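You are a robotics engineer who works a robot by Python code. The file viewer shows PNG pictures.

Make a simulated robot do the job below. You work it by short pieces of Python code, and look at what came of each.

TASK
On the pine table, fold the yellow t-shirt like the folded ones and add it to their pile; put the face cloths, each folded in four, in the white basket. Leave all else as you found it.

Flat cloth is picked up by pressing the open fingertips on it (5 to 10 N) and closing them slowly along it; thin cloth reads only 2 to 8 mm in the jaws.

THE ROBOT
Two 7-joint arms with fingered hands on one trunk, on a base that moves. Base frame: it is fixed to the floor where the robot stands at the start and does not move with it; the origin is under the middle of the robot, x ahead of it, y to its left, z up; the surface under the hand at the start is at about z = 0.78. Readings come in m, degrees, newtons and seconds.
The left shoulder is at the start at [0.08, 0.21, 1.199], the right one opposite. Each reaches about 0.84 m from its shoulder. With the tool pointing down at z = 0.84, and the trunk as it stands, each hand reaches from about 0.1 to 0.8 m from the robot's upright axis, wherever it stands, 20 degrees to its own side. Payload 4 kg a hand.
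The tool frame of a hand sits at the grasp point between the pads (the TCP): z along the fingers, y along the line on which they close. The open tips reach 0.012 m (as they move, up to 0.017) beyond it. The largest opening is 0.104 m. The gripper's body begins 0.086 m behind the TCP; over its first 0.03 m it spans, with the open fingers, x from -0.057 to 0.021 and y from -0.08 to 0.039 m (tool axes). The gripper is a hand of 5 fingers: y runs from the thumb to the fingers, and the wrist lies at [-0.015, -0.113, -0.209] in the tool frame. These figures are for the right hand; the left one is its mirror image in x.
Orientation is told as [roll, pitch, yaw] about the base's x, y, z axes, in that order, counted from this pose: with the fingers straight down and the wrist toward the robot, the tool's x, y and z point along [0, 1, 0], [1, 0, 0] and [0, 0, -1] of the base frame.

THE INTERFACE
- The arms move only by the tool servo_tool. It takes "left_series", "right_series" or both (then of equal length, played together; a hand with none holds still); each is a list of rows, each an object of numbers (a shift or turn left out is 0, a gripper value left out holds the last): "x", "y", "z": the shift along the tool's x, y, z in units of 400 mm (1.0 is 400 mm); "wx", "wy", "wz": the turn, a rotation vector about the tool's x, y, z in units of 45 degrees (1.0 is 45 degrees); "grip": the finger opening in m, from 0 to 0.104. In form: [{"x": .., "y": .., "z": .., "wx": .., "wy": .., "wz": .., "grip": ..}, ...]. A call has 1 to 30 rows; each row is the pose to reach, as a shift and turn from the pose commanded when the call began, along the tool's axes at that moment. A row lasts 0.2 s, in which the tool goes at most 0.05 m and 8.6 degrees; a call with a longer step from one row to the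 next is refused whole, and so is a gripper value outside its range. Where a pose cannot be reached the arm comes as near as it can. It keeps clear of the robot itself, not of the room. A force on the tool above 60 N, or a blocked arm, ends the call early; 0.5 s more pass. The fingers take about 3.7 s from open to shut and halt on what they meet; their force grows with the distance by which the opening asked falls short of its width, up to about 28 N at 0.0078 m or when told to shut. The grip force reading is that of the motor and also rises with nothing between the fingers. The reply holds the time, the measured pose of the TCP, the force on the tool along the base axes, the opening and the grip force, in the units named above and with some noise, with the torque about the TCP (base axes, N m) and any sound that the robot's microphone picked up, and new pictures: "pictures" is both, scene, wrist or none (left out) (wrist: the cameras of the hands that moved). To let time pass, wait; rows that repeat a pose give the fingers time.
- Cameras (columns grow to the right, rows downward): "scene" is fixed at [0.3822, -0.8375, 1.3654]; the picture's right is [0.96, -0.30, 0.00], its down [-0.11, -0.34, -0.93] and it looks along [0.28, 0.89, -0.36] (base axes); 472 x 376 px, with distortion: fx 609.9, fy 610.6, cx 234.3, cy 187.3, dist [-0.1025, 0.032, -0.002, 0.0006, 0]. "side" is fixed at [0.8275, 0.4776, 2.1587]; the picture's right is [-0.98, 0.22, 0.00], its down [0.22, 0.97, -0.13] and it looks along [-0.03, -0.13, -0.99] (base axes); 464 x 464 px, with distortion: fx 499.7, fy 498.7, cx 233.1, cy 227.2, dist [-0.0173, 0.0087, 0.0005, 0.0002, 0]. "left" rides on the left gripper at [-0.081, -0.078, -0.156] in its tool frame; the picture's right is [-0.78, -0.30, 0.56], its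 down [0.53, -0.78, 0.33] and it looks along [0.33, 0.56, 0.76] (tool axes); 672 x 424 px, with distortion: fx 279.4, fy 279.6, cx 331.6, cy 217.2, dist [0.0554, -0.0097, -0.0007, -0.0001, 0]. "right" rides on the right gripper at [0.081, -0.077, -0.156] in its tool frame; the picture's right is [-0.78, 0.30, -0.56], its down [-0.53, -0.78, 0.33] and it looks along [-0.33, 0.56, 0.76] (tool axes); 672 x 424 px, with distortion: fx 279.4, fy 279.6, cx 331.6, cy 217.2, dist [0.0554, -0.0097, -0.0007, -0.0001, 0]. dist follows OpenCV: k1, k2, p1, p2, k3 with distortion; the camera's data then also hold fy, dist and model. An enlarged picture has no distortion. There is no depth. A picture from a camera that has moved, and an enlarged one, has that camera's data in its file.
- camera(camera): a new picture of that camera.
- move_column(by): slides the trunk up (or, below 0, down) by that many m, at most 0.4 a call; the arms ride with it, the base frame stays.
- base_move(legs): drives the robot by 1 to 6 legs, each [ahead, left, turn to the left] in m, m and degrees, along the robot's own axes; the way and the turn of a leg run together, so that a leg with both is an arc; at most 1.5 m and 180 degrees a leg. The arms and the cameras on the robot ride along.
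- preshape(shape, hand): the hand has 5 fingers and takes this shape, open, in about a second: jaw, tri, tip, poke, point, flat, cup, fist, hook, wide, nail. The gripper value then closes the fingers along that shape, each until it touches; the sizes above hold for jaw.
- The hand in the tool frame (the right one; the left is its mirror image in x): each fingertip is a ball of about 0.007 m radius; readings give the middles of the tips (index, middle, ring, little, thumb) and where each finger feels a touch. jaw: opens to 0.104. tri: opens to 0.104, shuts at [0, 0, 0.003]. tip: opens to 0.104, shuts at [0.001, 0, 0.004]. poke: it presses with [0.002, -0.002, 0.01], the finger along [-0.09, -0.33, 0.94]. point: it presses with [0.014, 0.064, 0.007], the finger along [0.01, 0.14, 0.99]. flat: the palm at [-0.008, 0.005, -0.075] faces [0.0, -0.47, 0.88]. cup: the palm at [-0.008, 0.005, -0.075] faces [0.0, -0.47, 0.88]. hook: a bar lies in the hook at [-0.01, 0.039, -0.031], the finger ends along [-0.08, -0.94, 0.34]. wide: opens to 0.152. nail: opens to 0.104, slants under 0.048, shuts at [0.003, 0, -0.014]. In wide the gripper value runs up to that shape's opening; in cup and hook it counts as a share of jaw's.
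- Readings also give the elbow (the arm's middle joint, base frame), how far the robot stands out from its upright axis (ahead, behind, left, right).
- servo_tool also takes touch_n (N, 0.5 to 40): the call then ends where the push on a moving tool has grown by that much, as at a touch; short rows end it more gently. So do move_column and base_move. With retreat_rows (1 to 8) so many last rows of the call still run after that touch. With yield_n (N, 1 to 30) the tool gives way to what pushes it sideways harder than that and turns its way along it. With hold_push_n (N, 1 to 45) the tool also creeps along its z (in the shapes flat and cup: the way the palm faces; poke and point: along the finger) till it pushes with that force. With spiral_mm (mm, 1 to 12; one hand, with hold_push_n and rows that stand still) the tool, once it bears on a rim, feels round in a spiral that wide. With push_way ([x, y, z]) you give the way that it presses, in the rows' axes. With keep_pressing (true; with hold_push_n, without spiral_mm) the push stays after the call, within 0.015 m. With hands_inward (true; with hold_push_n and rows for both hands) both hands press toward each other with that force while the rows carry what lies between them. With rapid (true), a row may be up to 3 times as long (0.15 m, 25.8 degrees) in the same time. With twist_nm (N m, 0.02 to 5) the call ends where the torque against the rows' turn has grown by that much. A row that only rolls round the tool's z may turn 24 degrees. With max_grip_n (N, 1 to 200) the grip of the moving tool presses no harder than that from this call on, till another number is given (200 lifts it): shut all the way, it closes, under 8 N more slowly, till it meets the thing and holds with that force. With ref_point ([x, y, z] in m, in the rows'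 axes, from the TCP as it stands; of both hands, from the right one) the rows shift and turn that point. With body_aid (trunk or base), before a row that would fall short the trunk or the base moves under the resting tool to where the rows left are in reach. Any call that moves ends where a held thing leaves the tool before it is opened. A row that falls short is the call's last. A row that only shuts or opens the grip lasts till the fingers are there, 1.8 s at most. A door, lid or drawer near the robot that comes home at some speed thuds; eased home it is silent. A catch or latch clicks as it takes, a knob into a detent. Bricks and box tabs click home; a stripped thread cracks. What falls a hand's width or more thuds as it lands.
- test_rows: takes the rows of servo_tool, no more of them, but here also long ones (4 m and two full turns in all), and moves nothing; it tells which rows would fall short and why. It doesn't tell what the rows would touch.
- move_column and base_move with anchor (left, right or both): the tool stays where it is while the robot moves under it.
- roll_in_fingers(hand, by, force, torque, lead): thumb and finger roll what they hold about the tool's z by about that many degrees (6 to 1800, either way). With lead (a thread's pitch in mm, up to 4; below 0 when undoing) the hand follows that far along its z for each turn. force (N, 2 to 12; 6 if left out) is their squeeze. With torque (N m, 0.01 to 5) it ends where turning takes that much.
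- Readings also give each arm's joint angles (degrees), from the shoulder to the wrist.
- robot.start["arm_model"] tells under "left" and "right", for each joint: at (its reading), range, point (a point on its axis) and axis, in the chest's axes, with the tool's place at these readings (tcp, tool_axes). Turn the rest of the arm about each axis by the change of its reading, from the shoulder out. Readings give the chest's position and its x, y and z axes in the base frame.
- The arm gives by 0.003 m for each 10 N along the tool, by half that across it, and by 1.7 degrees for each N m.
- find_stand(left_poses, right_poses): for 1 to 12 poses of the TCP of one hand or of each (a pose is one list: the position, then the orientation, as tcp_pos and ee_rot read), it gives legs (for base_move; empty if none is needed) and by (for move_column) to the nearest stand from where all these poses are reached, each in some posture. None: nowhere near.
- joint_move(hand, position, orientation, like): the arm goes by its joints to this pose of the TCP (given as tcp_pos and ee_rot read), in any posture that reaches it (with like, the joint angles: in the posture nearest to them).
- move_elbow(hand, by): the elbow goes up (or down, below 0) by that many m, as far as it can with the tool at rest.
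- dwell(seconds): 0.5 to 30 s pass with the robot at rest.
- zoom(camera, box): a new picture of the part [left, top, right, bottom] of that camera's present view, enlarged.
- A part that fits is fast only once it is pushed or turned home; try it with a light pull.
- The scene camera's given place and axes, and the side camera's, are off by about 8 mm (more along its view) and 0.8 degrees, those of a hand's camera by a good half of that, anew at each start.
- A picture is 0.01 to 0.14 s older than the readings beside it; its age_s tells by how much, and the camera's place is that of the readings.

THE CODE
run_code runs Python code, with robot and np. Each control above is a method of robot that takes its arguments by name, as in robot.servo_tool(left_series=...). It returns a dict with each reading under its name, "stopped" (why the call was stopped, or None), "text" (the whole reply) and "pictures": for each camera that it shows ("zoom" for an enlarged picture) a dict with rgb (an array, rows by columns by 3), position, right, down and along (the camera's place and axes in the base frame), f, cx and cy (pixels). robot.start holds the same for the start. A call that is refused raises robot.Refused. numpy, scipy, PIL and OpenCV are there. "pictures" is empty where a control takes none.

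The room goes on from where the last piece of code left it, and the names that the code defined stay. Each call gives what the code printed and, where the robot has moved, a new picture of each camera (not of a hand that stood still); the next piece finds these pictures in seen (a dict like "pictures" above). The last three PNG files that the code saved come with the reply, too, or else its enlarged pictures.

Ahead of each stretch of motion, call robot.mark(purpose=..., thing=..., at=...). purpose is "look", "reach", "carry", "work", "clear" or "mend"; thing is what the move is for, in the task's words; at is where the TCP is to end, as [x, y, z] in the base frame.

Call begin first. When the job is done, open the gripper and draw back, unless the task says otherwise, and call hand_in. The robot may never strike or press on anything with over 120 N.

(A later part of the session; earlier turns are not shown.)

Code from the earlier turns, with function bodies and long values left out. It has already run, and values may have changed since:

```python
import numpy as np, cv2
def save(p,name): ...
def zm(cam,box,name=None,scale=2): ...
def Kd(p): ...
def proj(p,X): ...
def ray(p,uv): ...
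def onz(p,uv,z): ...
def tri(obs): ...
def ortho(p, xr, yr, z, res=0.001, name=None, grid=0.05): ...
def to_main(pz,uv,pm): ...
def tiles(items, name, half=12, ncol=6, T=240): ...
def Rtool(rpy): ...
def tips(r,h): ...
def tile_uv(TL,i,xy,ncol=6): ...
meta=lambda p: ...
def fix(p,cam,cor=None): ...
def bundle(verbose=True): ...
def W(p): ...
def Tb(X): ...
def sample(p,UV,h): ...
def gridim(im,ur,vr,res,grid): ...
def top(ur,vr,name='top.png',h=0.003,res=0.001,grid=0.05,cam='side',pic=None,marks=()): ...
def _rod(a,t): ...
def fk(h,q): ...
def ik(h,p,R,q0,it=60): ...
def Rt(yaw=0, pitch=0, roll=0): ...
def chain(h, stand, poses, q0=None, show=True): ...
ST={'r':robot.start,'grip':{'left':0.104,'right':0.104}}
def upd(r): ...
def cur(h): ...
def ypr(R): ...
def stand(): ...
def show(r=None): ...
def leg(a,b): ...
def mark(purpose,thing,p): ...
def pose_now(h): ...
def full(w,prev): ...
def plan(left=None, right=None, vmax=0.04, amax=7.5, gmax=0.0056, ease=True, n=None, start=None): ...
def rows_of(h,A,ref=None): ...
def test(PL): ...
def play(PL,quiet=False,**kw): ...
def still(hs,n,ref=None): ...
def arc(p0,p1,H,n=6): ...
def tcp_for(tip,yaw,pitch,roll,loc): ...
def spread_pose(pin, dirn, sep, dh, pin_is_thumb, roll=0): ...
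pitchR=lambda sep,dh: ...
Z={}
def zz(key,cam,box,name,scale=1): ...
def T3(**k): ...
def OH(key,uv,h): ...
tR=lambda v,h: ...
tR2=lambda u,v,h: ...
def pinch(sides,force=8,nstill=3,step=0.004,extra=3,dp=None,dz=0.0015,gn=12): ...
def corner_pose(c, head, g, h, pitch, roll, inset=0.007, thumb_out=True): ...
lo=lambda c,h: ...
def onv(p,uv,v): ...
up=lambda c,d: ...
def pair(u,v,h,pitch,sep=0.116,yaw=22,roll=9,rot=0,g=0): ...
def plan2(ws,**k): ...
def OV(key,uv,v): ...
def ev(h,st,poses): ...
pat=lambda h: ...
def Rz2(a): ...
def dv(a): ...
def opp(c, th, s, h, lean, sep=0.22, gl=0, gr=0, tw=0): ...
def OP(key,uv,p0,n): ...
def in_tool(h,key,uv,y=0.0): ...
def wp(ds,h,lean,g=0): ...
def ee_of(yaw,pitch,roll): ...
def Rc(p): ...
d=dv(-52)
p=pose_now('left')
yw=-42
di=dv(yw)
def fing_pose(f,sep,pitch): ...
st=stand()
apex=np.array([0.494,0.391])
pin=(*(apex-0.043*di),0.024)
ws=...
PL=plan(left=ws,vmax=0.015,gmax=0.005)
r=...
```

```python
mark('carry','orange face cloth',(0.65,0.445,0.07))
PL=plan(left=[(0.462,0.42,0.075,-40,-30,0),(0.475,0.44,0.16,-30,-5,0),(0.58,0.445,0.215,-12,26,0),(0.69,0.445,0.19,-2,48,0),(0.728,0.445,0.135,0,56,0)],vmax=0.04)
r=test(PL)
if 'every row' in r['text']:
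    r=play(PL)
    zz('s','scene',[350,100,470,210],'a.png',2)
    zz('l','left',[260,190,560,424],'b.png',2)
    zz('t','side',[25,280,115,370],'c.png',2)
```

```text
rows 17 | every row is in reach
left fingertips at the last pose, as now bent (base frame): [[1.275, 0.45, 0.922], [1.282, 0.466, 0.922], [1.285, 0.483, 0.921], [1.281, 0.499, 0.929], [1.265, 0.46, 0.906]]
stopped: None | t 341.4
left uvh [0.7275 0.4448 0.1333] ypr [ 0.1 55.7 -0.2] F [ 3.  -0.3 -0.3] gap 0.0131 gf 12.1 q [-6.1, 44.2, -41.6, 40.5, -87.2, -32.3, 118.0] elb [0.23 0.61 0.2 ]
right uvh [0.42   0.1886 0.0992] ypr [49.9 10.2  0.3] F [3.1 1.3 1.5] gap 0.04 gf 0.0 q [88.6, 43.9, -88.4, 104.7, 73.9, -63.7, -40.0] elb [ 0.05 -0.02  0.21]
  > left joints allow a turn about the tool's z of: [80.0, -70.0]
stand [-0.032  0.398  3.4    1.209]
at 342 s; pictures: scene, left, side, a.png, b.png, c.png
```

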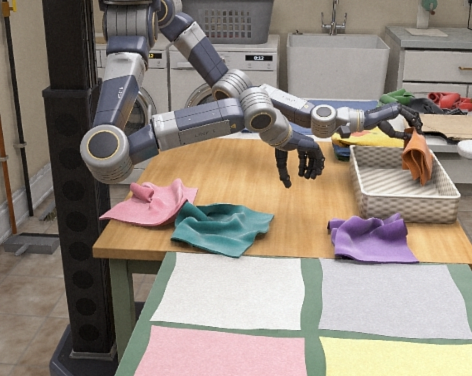

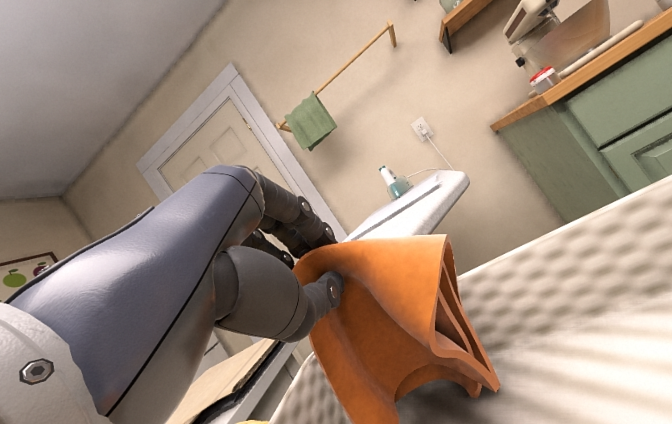

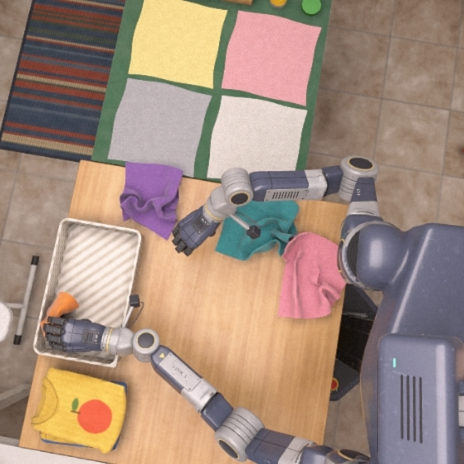

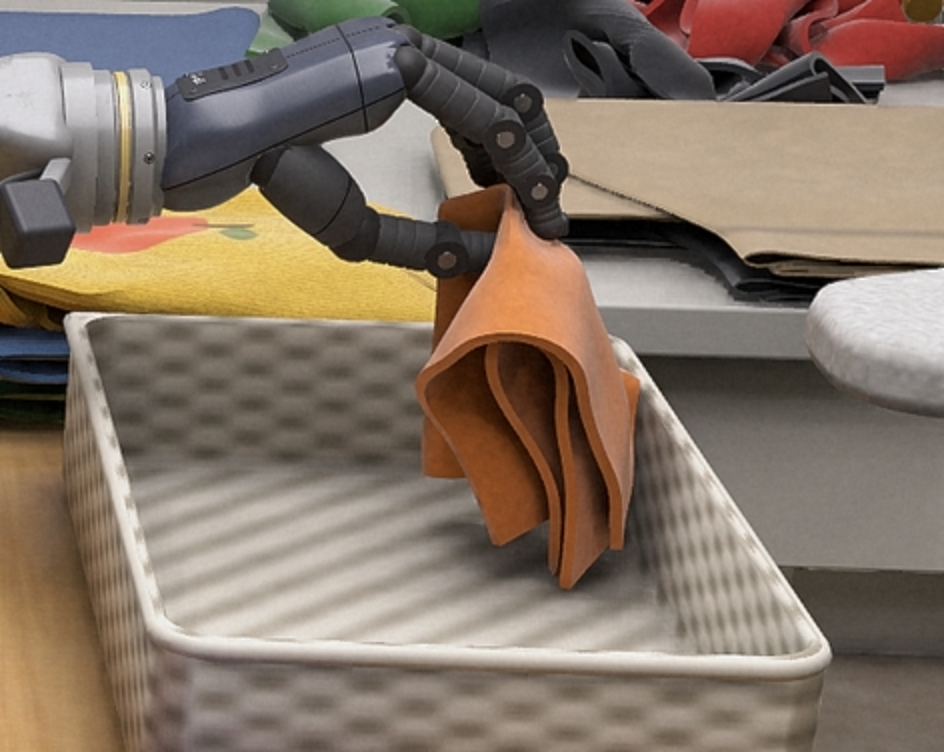

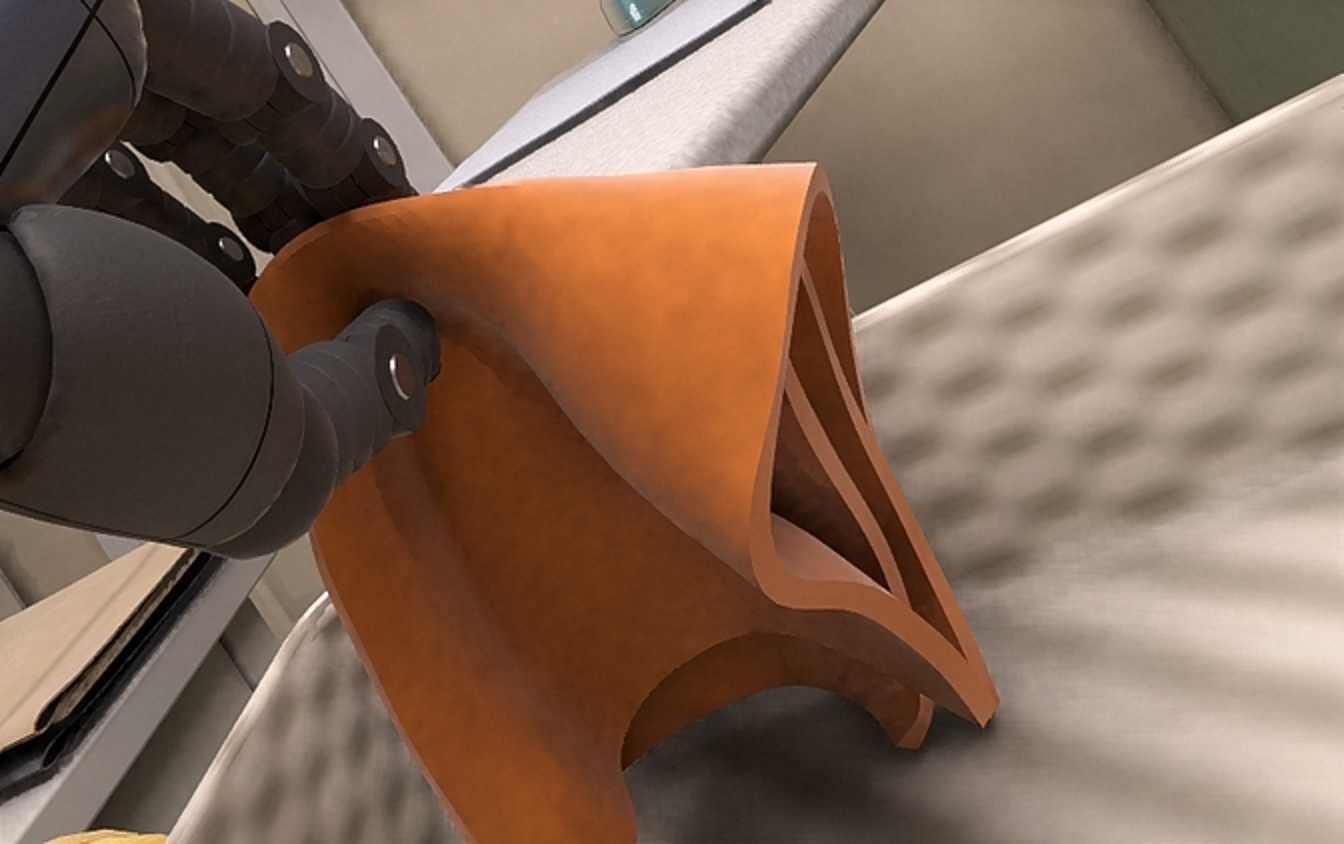

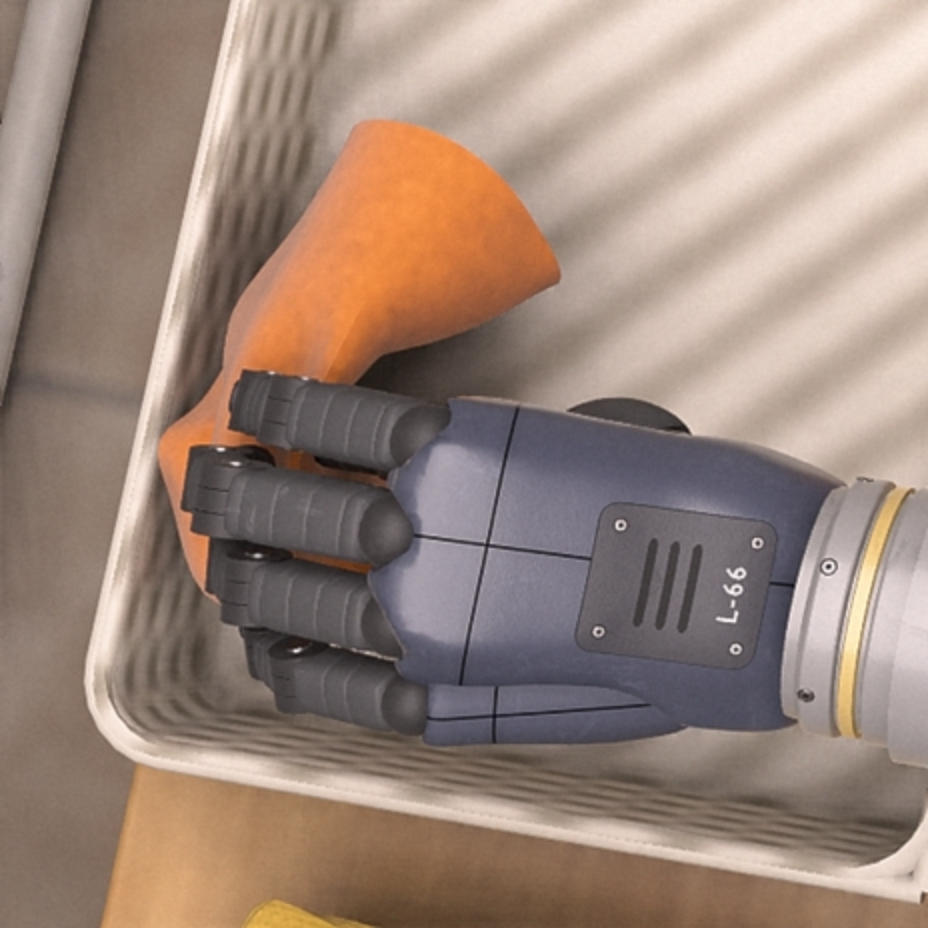

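```python
PL=plan(left=[(0.726,0.452,0.14,0,56,22)],vmax=0.02)
r=test(PL)
if 'every row' in r['text']:
    r=play(PL)
    zz('s','scene',[350,100,470,210],'a.png',2)
    zz('l','left',[260,190,560,424],'b.png',2)
    zz('t','side',[25,280,115,370],'c.png',2)
```

```text
rows 5 | every row is in reach
left fingertips at the last pose, as now bent (base frame): [[1.28, 0.458, 0.928], [1.281, 0.474, 0.932], [1.277, 0.492, 0.933], [1.268, 0.504, 0.944], [1.267, 0.469, 0.915]]
stopped: None | t 343.1
left uvh [0.7266 0.4519 0.1401] ypr [-0.2 56.1 22.1] F [ 2.4  2.2 -0.4] gap 0.0131 gf 12.1 q [-20.8, 51.9, -35.4, 24.4, -81.5, -53.7, 103.7] elb [0.25 0.55 0.23]
right uvh [0.4202 0.1884 0.099 ] ypr [49.9 10.1  0.3] F [3.2 1.3 1.4] gap 0.04 gf 0.1 q [88.5, 43.9, -88.4, 104.7, 73.9, -63.7, -39.9] elb [ 0.05 -0.02  0.21]
  > left joints allow a turn about the tool's z of: [40.0, -10.0]
stand [-0.032  0.398  3.4    1.209]
at 344 s; pictures: scene, left, side, a.png, b.png, c.png
```

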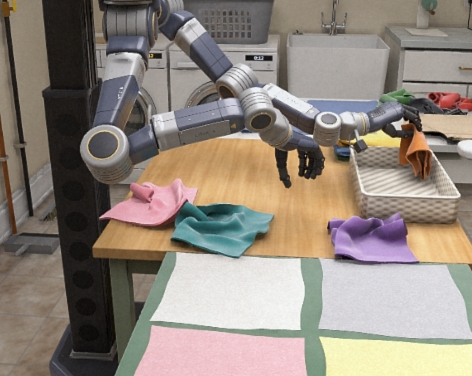

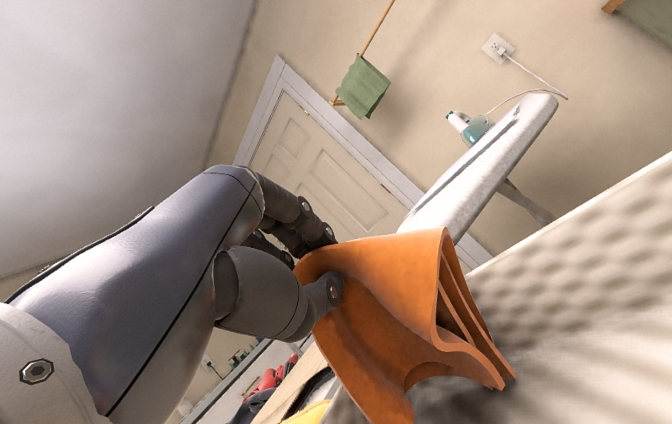

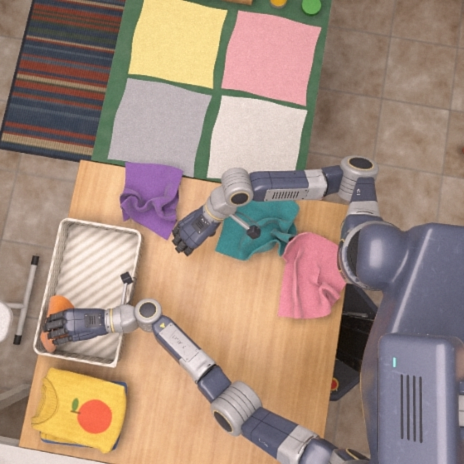

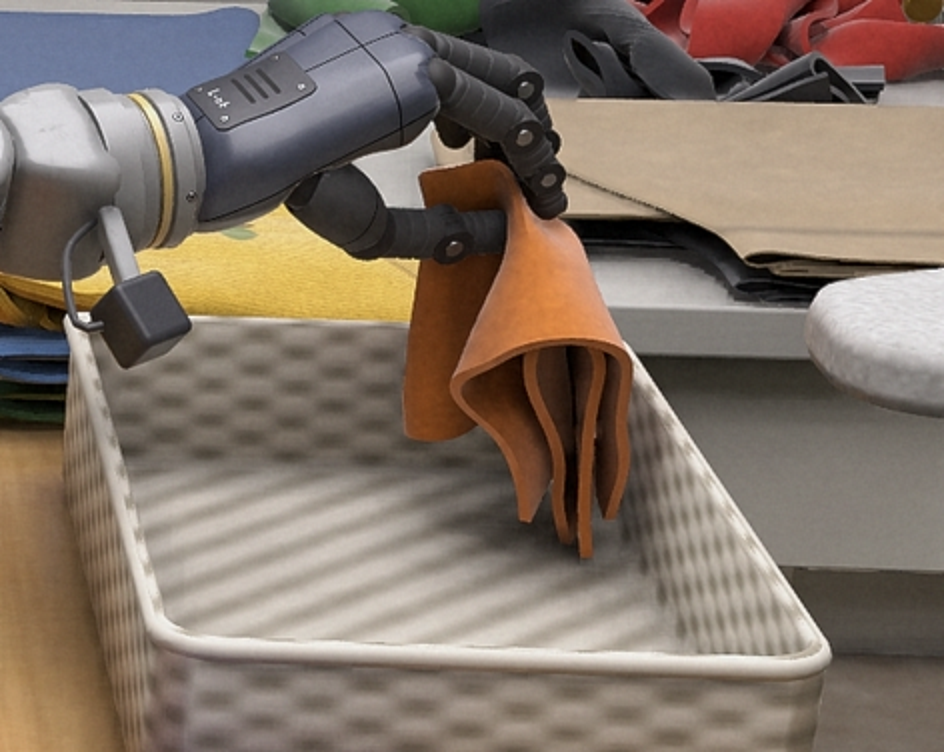

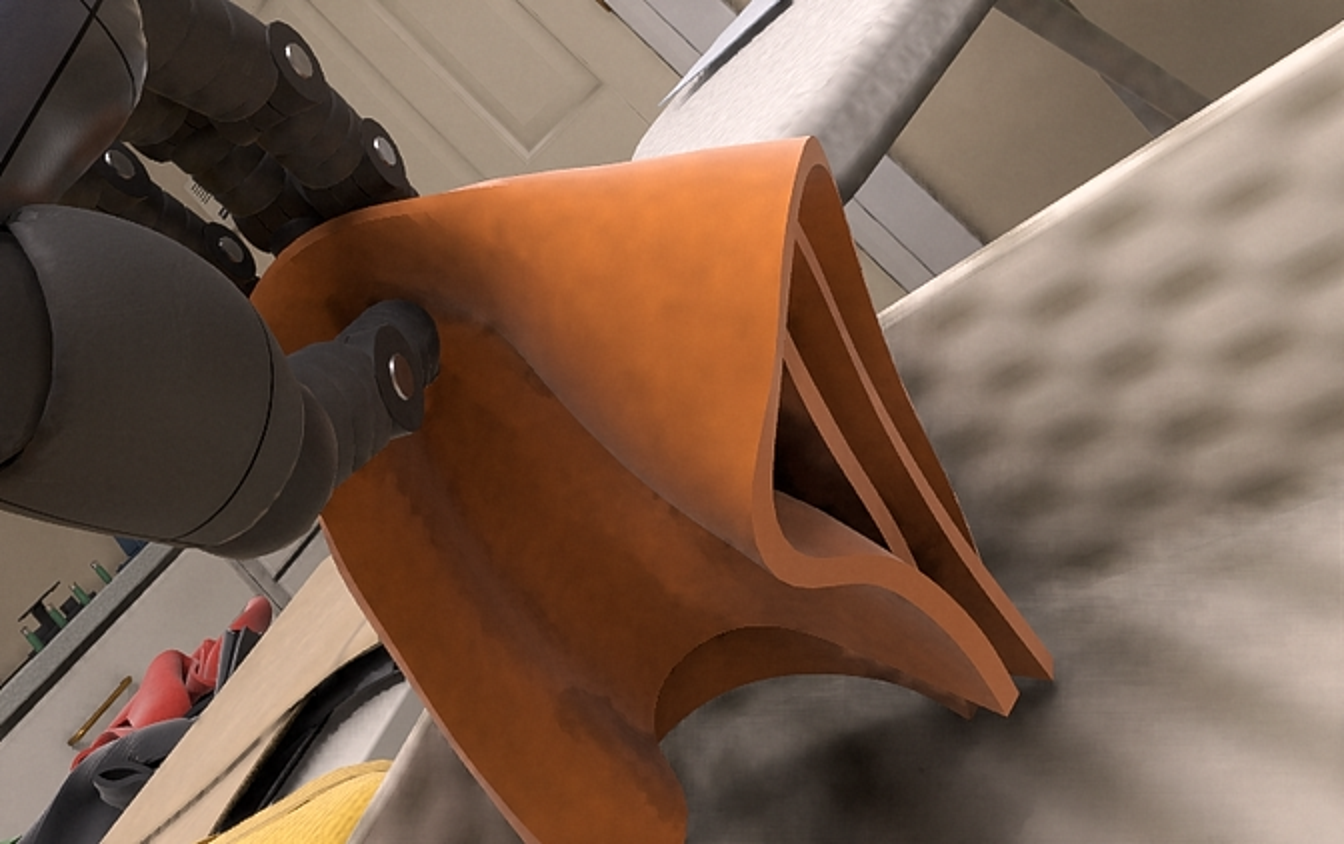

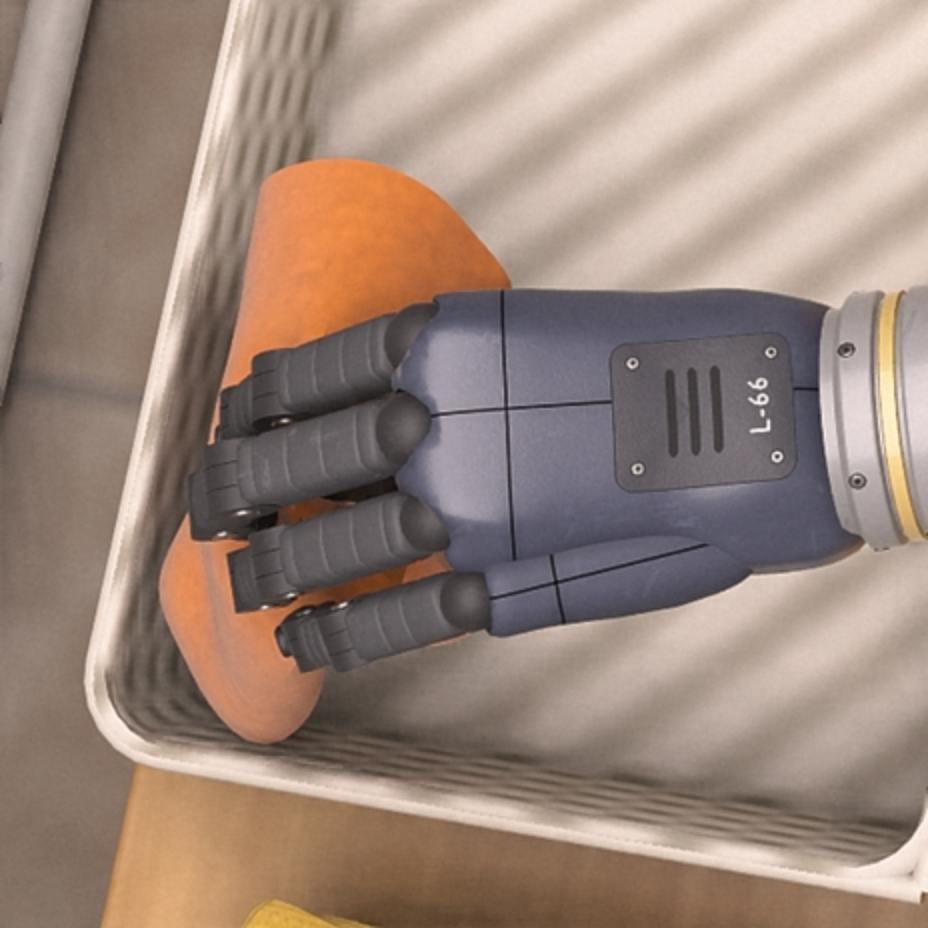

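```python
PL=plan(left=[(0.726,0.42,0.128,0,55,20),(0.712,0.42,0.110,0,54,15),(0.68,0.438,0.096,0,53,7),(0.645,0.45,0.08,0,53,0)],vmax=0.02)
print(np.array([x[:3]+Rt(*x[3:6])@np.array([-0.081,-0.078,-0.156]) for x in PL['left']]).round(3))
r=test(PL)
if 'every row' in r['text']:
    r=play(PL)
    zz('s','scene',[340,100,460,210],'a.png',2)
    zz('l','left',[240,150,540,384],'b.png',2)
    zz('t','side',[25,280,125,380],'c.png',2)
```

```text
[[0.588 0.31  0.139]
 [0.586 0.293 0.136]
 [0.575 0.295 0.127]
 [0.554 0.305 0.122]
 [0.534 0.323 0.122]
 [0.514 0.341 0.12 ]
 [0.494 0.355 0.117]
 [0.48  0.365 0.113]
 [0.473 0.369 0.112]]
rows 9 | every row is in reach
left fingertips at the last pose, as now bent (base frame): [[1.201, 0.486, 0.869], [1.208, 0.501, 0.868], [1.21, 0.519, 0.866], [1.207, 0.536, 0.875], [1.191, 0.498, 0.855]]
stopped: None | t 345.9
left uvh [0.6447 0.4496 0.0809] ypr [ 0.4 53.1 -0.3] F [2.5 1.8 1.2] gap 0.0131 gf 11.8 q [-0.5, 27.4, -41.9, 57.2, -89.1, -34.1, 110.8] elb [0.16 0.63 0.16]
right uvh [0.4201 0.1886 0.0991] ypr [49.9 10.1  0.3] F [2.3 1.2 0.6] gap 0.04 gf 0.0 q [88.4, 43.9, -88.4, 104.6, 74.0, -63.7, -40.0] elb [ 0.05 -0.02  0.21]
  > left joints allow a turn about the tool's z of: [330.0, -130.0]
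stand [-0.032  0.398  3.4    1.209]
at 346 s; pictures: scene, left, side, a.png, b.png, c.png
```

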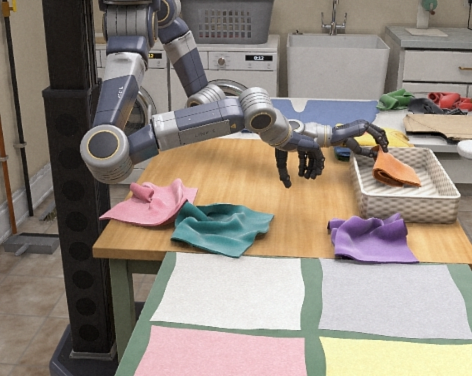

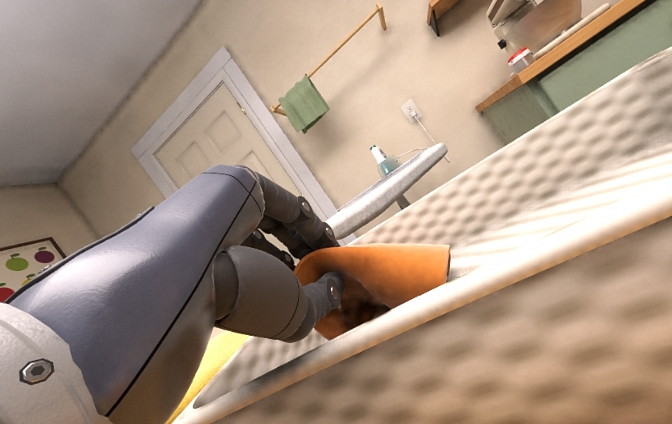

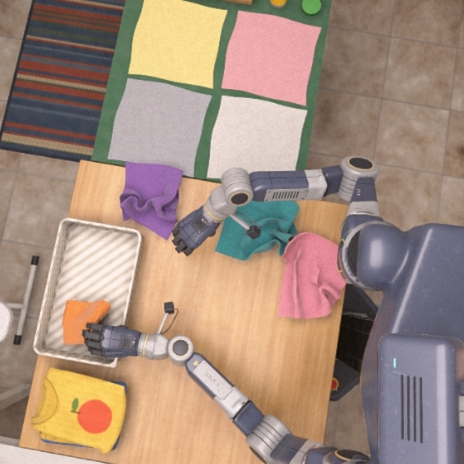

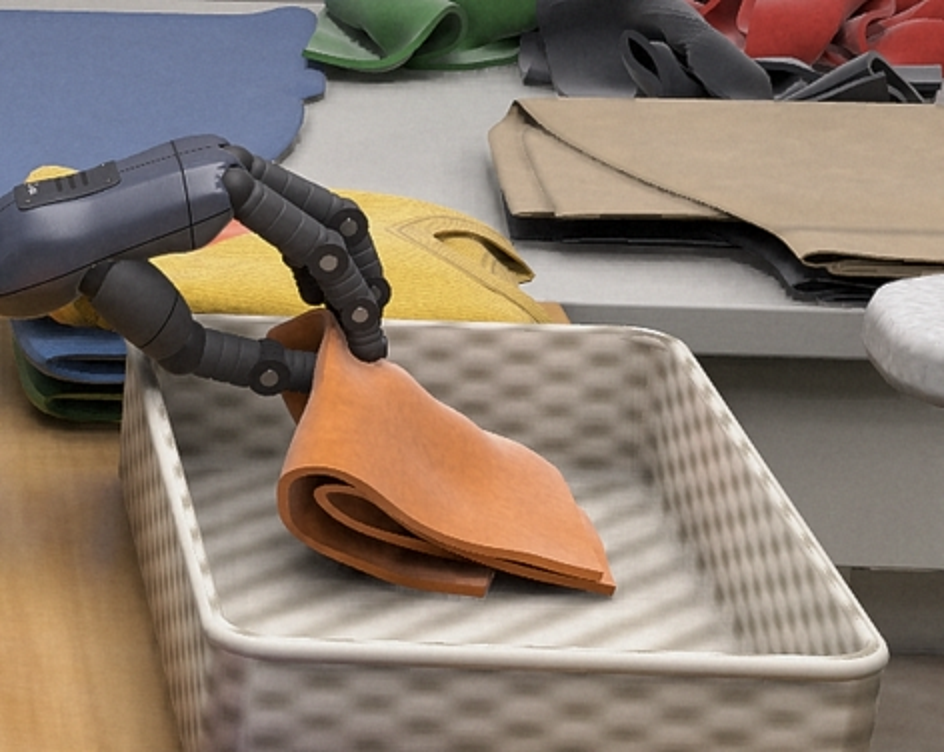

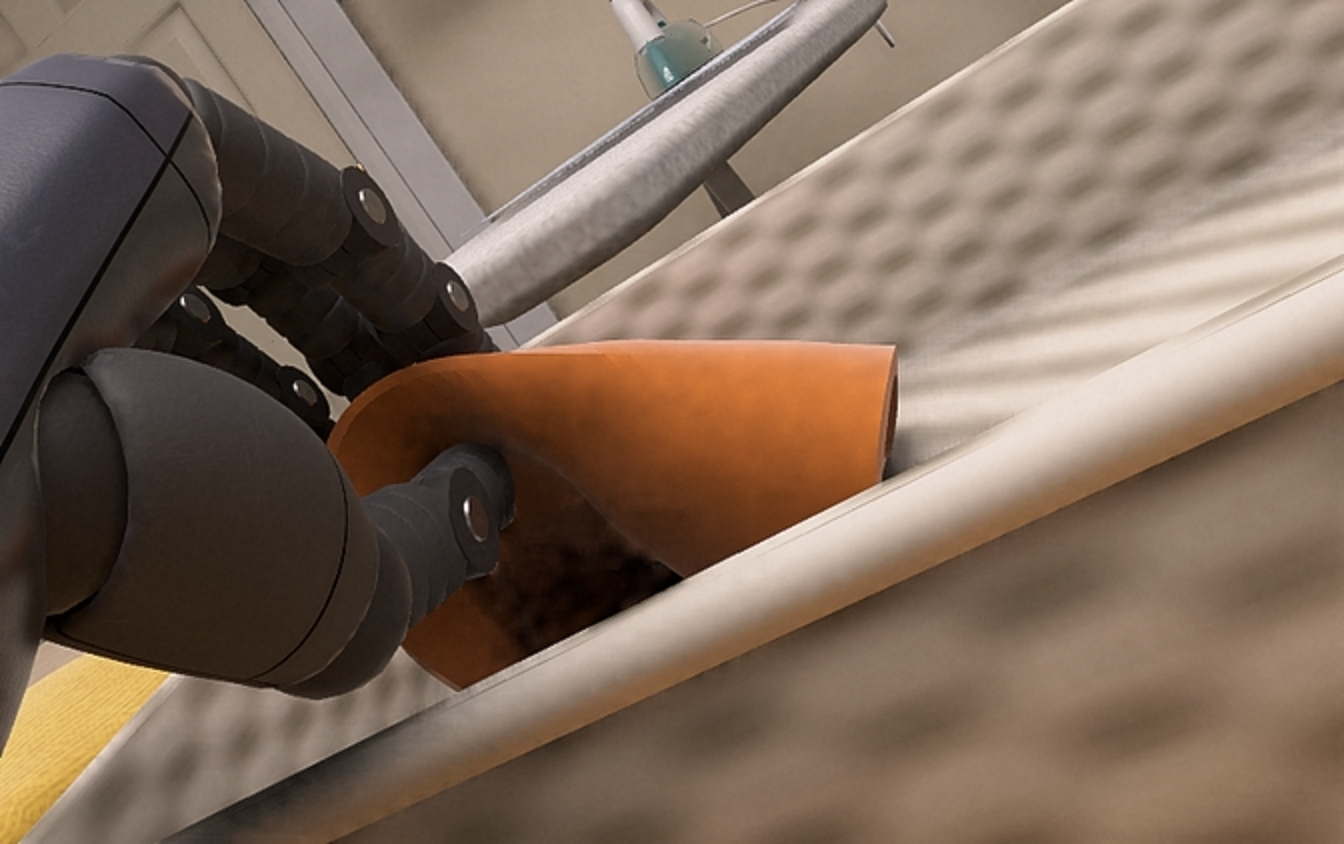

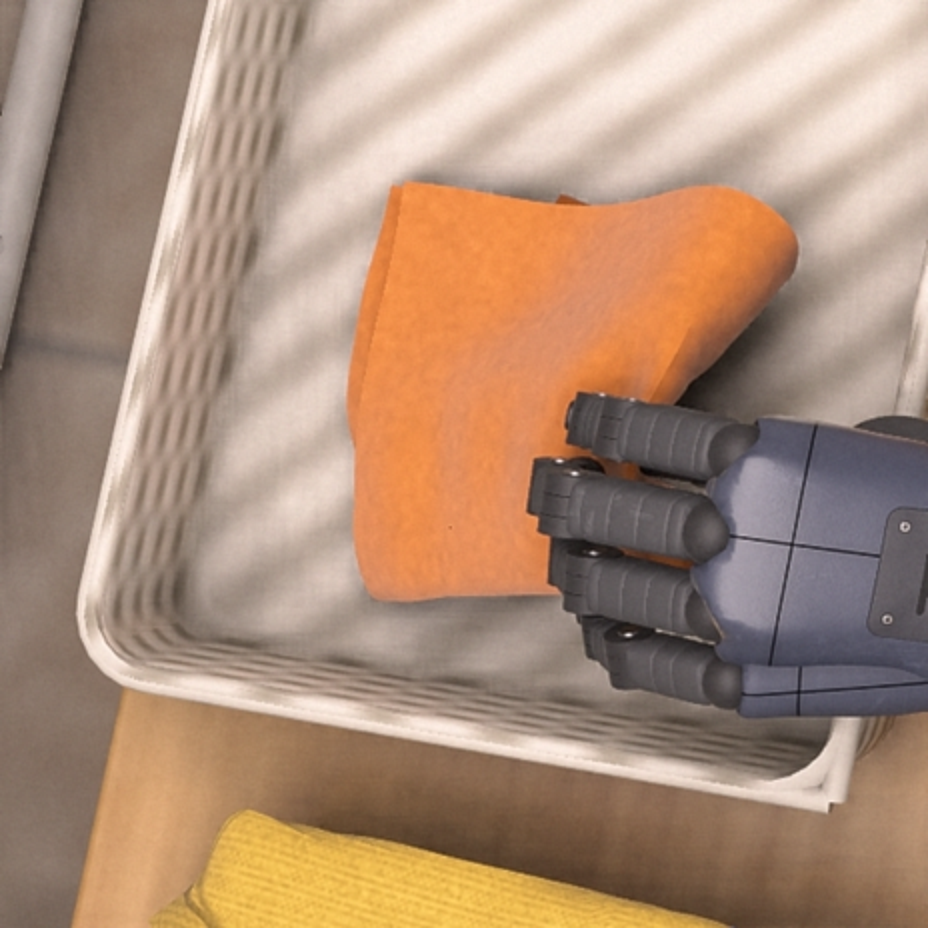

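```python
mark('mend','orange face cloth',(0.50,0.43,0.17))
PL=plan(left=[(0.665,0.45,0.15,0,45,5),(0.61,0.46,0.235,-4,32,10),(0.50,0.47,0.275,-8,22,15)],right=[(0.43,0.20,0.115,40,8,20,0.05),(0.46,0.25,0.145,18,4,55,0.065),(0.49,0.33,0.175,0,0,85,0.07)],vmax=0.04)
r=test(PL)
if 'every row' in r['text']:
    r=play(PL)
    r=upd(robot.dwell(seconds=0.8))
    zz('s','scene',[270,40,390,160],'a.png',2)
    zz('l','left',[240,170,560,424],'b.png',2)
    zz('r','right',[100,120,420,360],'c.png',2)
```

```text
rows 15 | every row is in reach
left fingertips at the last pose, as now bent (base frame): [[1.077, 0.558, 1.055], [1.085, 0.573, 1.058], [1.086, 0.59, 1.063], [1.088, 0.601, 1.079], [1.063, 0.574, 1.052]]
right fingertips at the last pose, as now bent (base frame): [[1.03, 0.438, 0.961], [1.031, 0.437, 0.944], [1.029, 0.432, 0.927], [1.026, 0.419, 0.913], [0.98, 0.457, 0.955]]
stopped: None | t 349.7
left uvh [0.4993 0.4709 0.2742] ypr [-8.1 22.1 14.7] F [2.6 0.7 1.6] gap 0.013 gf 12.1 q [-6.5, 38.6, -31.7, 109.2, -17.9, -94.1, 18.1] elb [0.21 0.61 0.18]
right uvh [0.4901 0.3308 0.1754] ypr [ 0.2  0.1 84.9] F [1.  1.1 0.4] gap 0.0669 gf 0.1 q [71.1, 20.6, -72.6, 86.5, 102.0, -48.9, 3.8] elb [0.08 0.09 0.15]
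  > left joints allow a turn about the tool's z of: [220.0, -170.0]
  > right joints allow a turn about the tool's z of: [160.0, -100.0]
stand [-0.032  0.398  3.4    1.209]
at 351 s; pictures: scene, right, left, side, a.png, b.png, c.png
```

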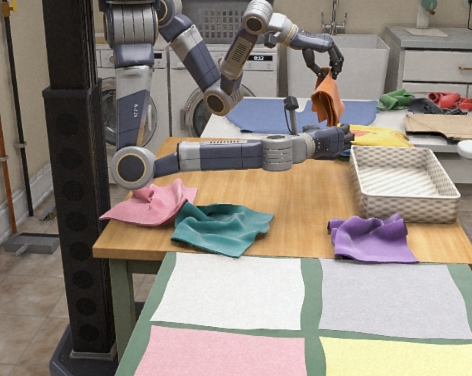

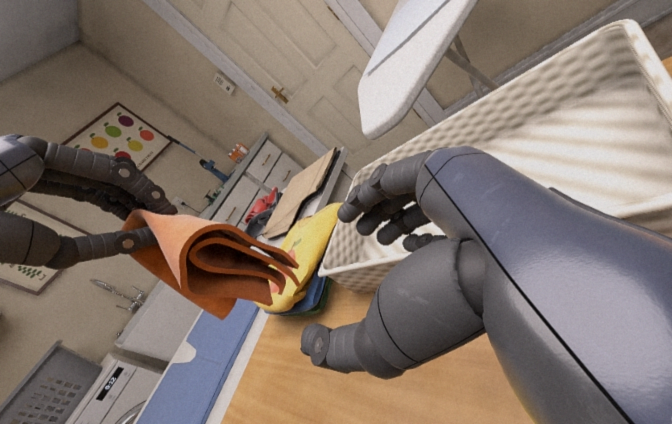

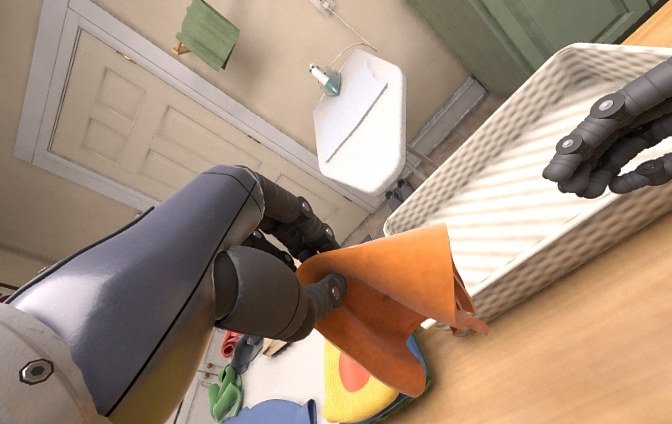

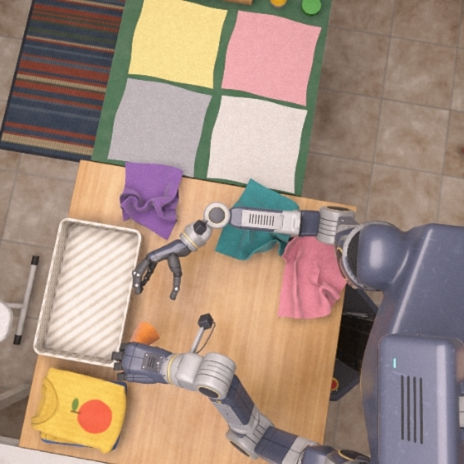

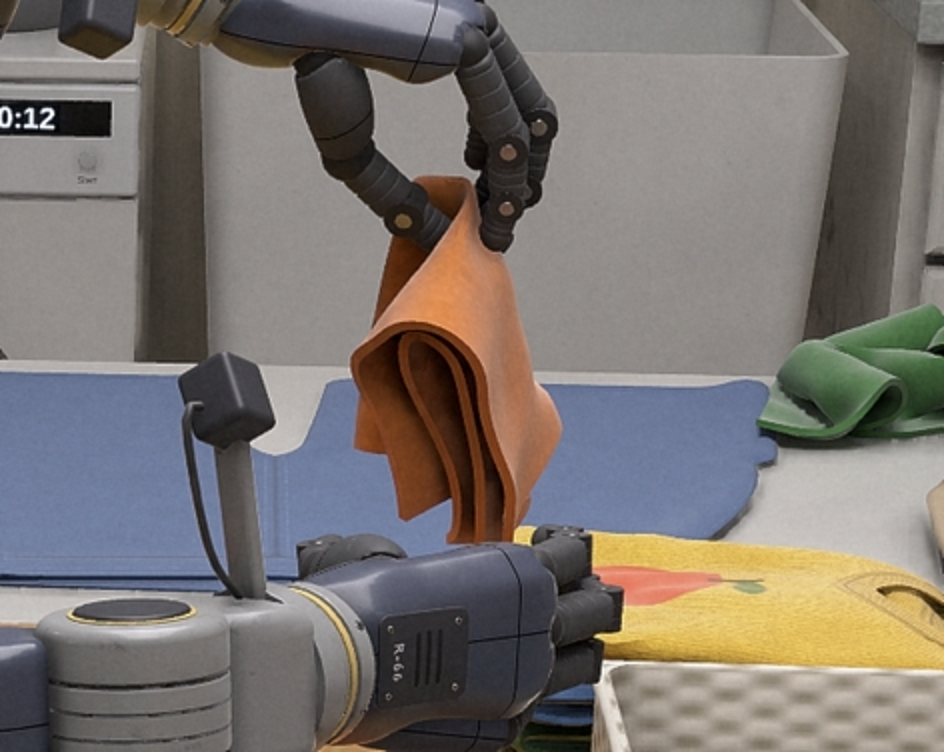

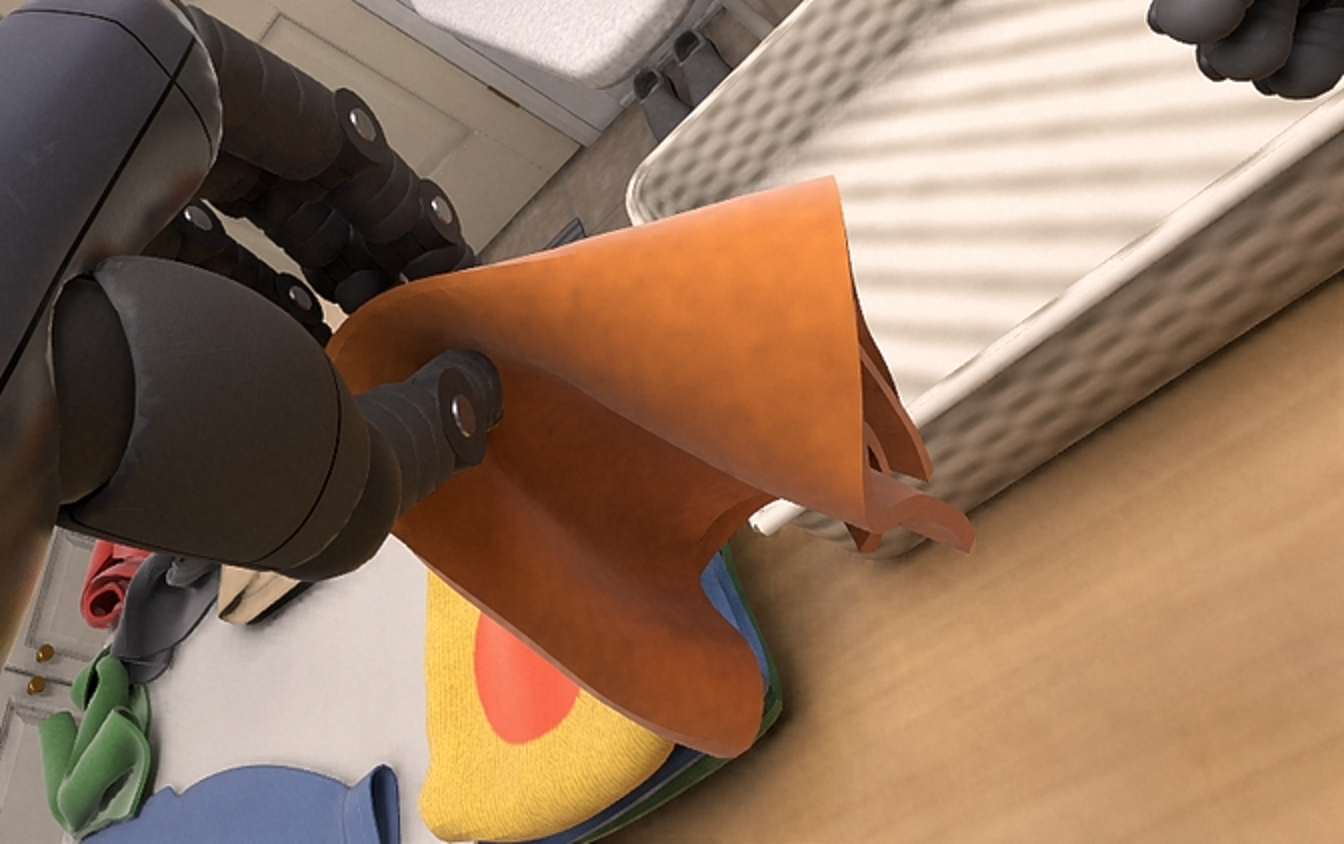

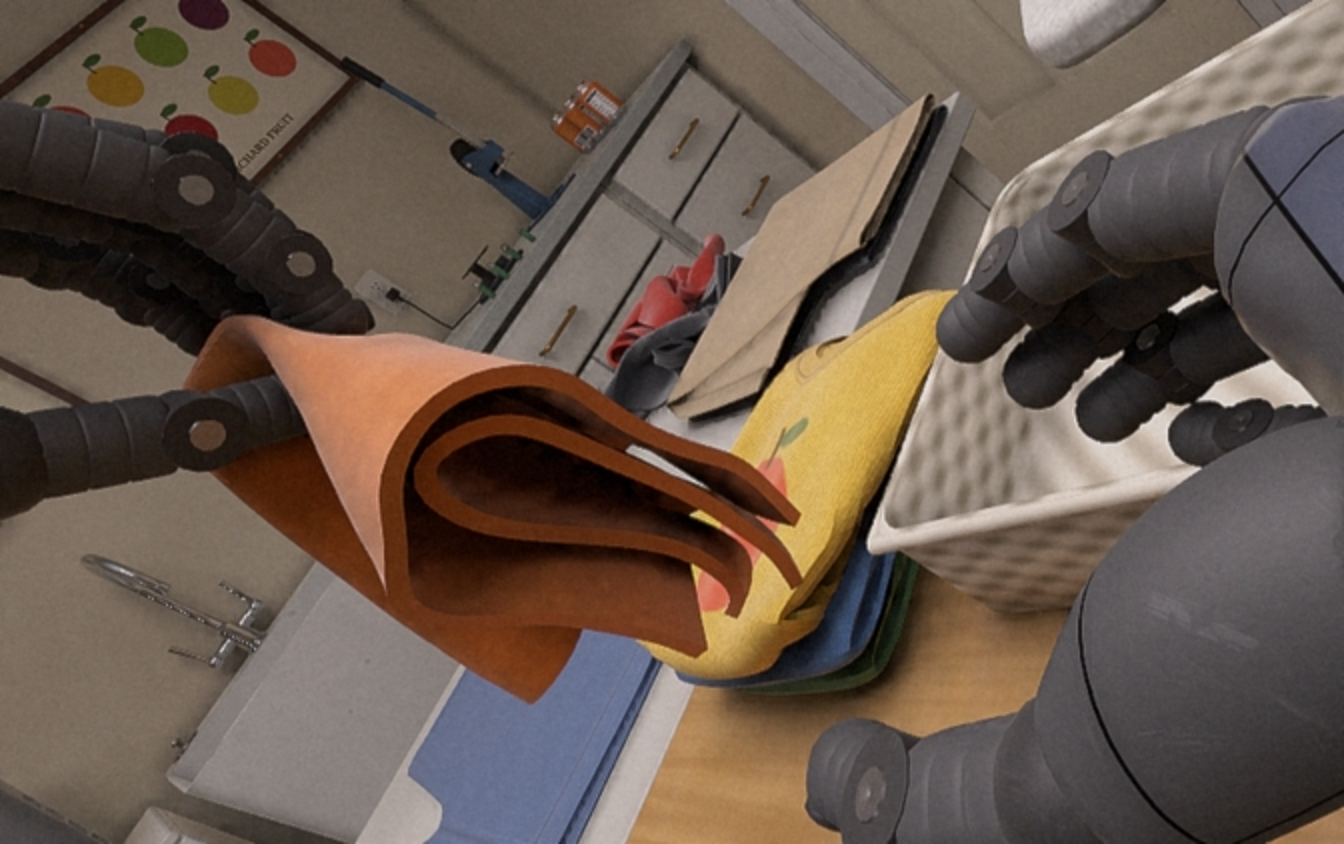

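```python
A1=T3(r=(700,652),l=(970,550),s=(402,520)); A2=T3(r=(733,614),l=(865,552)); B1=T3(r=(796,520),l=(930,478))
print(OV('r',(797,585),0.445).round(3),OV('r',(797,585),0.435).round(3))
T3(r=(390,590),s=(354,362)); T3(r=(520,372),s=(478,368)); T3(r=(742,462),s=(508,492)); T3(r=(530,702),s=(356,448))
T3(r=(640,535),s=(450,470)); T3(r=(560,622),s=(388,440))
```

```text
[0.4787 0.4411 0.1597] [np.float64(0.0003), np.float64(0.0013), np.float64(0.001)]
[0.5001 0.4701 0.1425] [np.float64(0.0004), np.float64(0.0004)]
[0.5168 0.446  0.1432] [np.float64(0.0097), np.float64(0.0097)]
[0.509 0.445 0.139] [0.505 0.435 0.145]
[0.4543 0.407  0.2359] [np.float64(0.0017), np.float64(0.0017)]
[0.5036 0.4051 0.2367] [np.float64(0.0031), np.float64(0.0031)]
[0.5212 0.4233 0.1784] [np.float64(0.0003), np.float64(0.0003)]
[0.462  0.5166 0.1711] [np.float64(0.0), np.float64(0.0)]
[0.4992 0.4481 0.1832] [np.float64(0.003), np.float64(0.003)]
[0.4729 0.4568 0.1909] [np.float64(0.0007), np.float64(0.0007)]
at 351 s; pictures: none, as the robot has not moved
```

```python
T3(r=(733,614),s=(448,548)); T3(r=(797,585),l=(865,552)); T3(r=(742,570),s=(460,515)); 
zz('l','left',[420,270,510,350],'b.png',1)
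zz('r','right',[220,220,320,320],'c.png',1)
zz('s','scene',[305,95,350,135],'a.png',2)
```

```text
[0.502  0.4764 0.1393] [np.float64(0.0007), np.float64(0.0007)]
[0.5185 0.4813 0.1191] [np.float64(0.0043), np.float64(0.0043)]
[0.5022 0.4364 0.1625] [np.float64(0.002), np.float64(0.002)]
at 351 s; pictures: b.png, c.png, a.png
```

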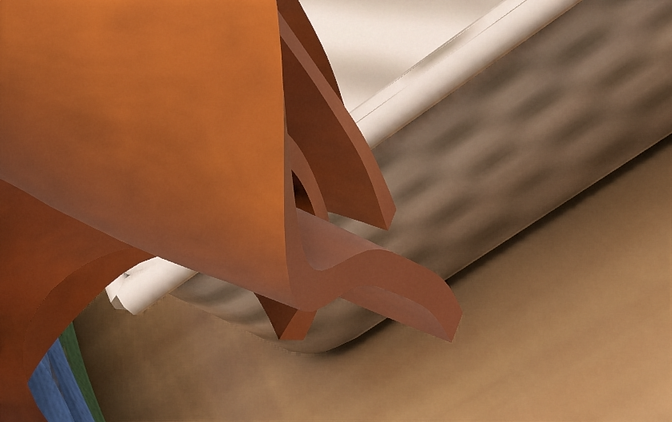

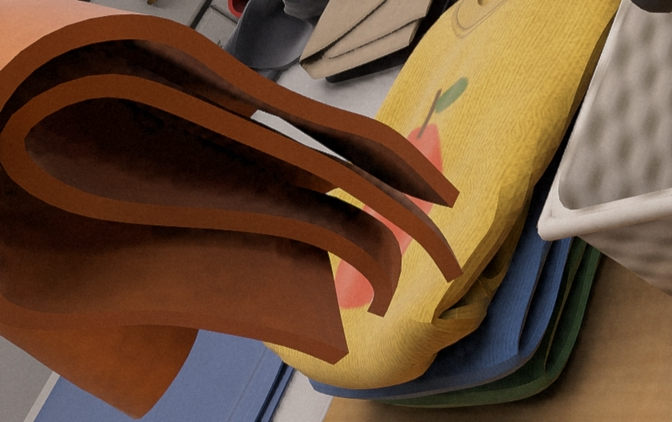

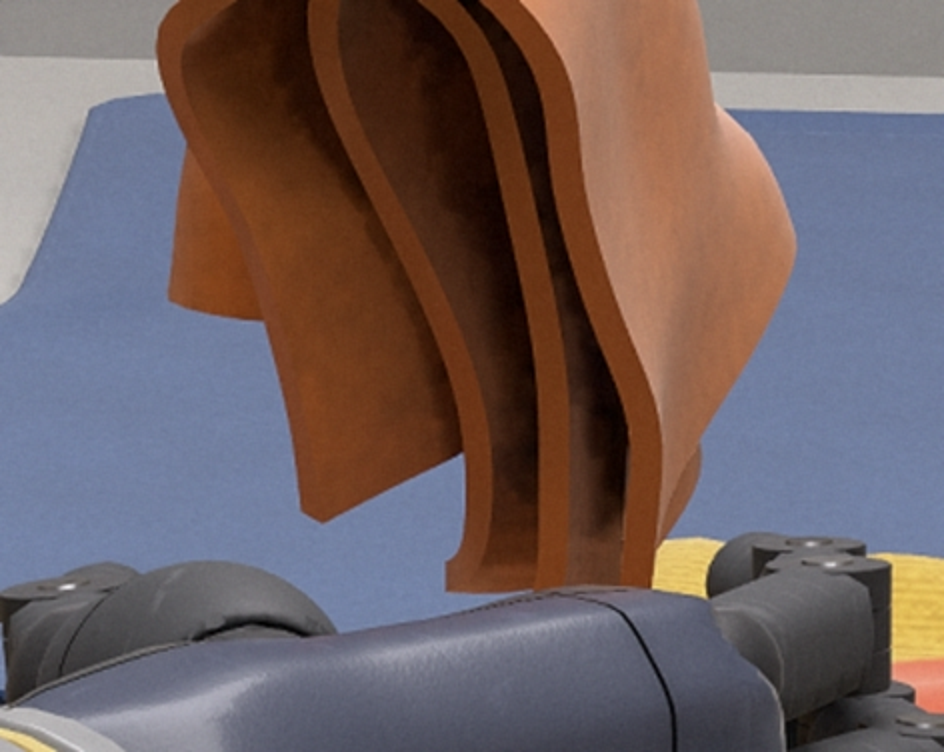

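```python
zz('l','left',[240,170,560,424],None,2); zz('r','right',[100,120,420,360],None,2)
def dens(P,n=200):
    P=np.array(P,float); s=np.r_[0,np.cumsum(np.linalg.norm(np.diff(P,axis=0),axis=1))]; t=np.linspace(0,s[-1],n)
    return np.c_[np.interp(t,s,P[:,0]),np.interp(t,s,P[:,1])]
def curve3(k1,P1,k2,P2):
    out=[]; Q=dens(P2,120); j0=0
    for uv in P1:
        best=None
        for j in range(j0,len(Q)):
            X,er=tri([(Z[k1][0],(np.array(uv,float)+0.5)/Z[k1][1]-0.5),(Z[k2][0],(Q[j]+0.5)/Z[k2][1]-0.5)])
            if best is None or max(er)<best[0]: best=(max(er),j,Tb(X))
        j0=max(best[1]-2,0); out.append(best[2]); print(uv,Q[best[1]].round(0),best[2].round(4),round(best[0],4))
    out=np.array(out); print('len from end',np.cumsum(np.linalg.norm(np.diff(out[::-1],axis=0),axis=1))[::-1].round(3)); return out
EA=curve3('r',[(520,374),(440,410),(398,480),(398,590),(430,618),(520,622),(610,630),(700,652)],'l',[(835,178),(850,300),(862,420),(865,530),(876,515),(875,485),(900,482),(935,500),(965,520),(970,550)])
EB=curve3('r',[(520,374),(590,402),(650,437),(735,462),(796,520)],'l',[(835,178),(845,260),(868,340),(900,405),(928,458),(930,478)])
```

```text
(520, 374) [836. 182.] [0.4996 0.3993 0.2402] 0.0
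(440, 410) [839. 214.] [0.4848 0.3997 0.2488] 0.0001
(398, 480) [850. 298.] [0.4712 0.4062 0.2473] 0.0
(398, 590) [863. 463.] [0.4566 0.4225 0.2339] 0.0
(430, 618) [865. 512.] [0.456  0.4301 0.2243] 0.0001
(520, 622) [926. 496.] [0.4624 0.4255 0.2084] 0.0
(610, 630) [946. 507.] [0.471  0.4308 0.1877] 0.0001
(700, 652) [969. 541.] [0.4785 0.4397 0.1606] 0.0001
len from end [0.141 0.123 0.108 0.083 0.07  0.053 0.03 ]
(520, 374) [836. 183.] [0.4996 0.3994 0.2401] 0.0
(590, 402) [841. 231.] [0.5064 0.4079 0.2234] 0.0001
(650, 437) [852. 286.] [0.511  0.4175 0.2049] 0.0001
(735, 462) [864. 327.] [0.5226 0.4284 0.1787] 0.0001
(796, 520) [896. 398.] [0.5233 0.4401 0.1501] 0.0001
len from end [0.103 0.083 0.062 0.031]
at 351 s; pictures: 851_zoom.png, 852_zoom.png
```

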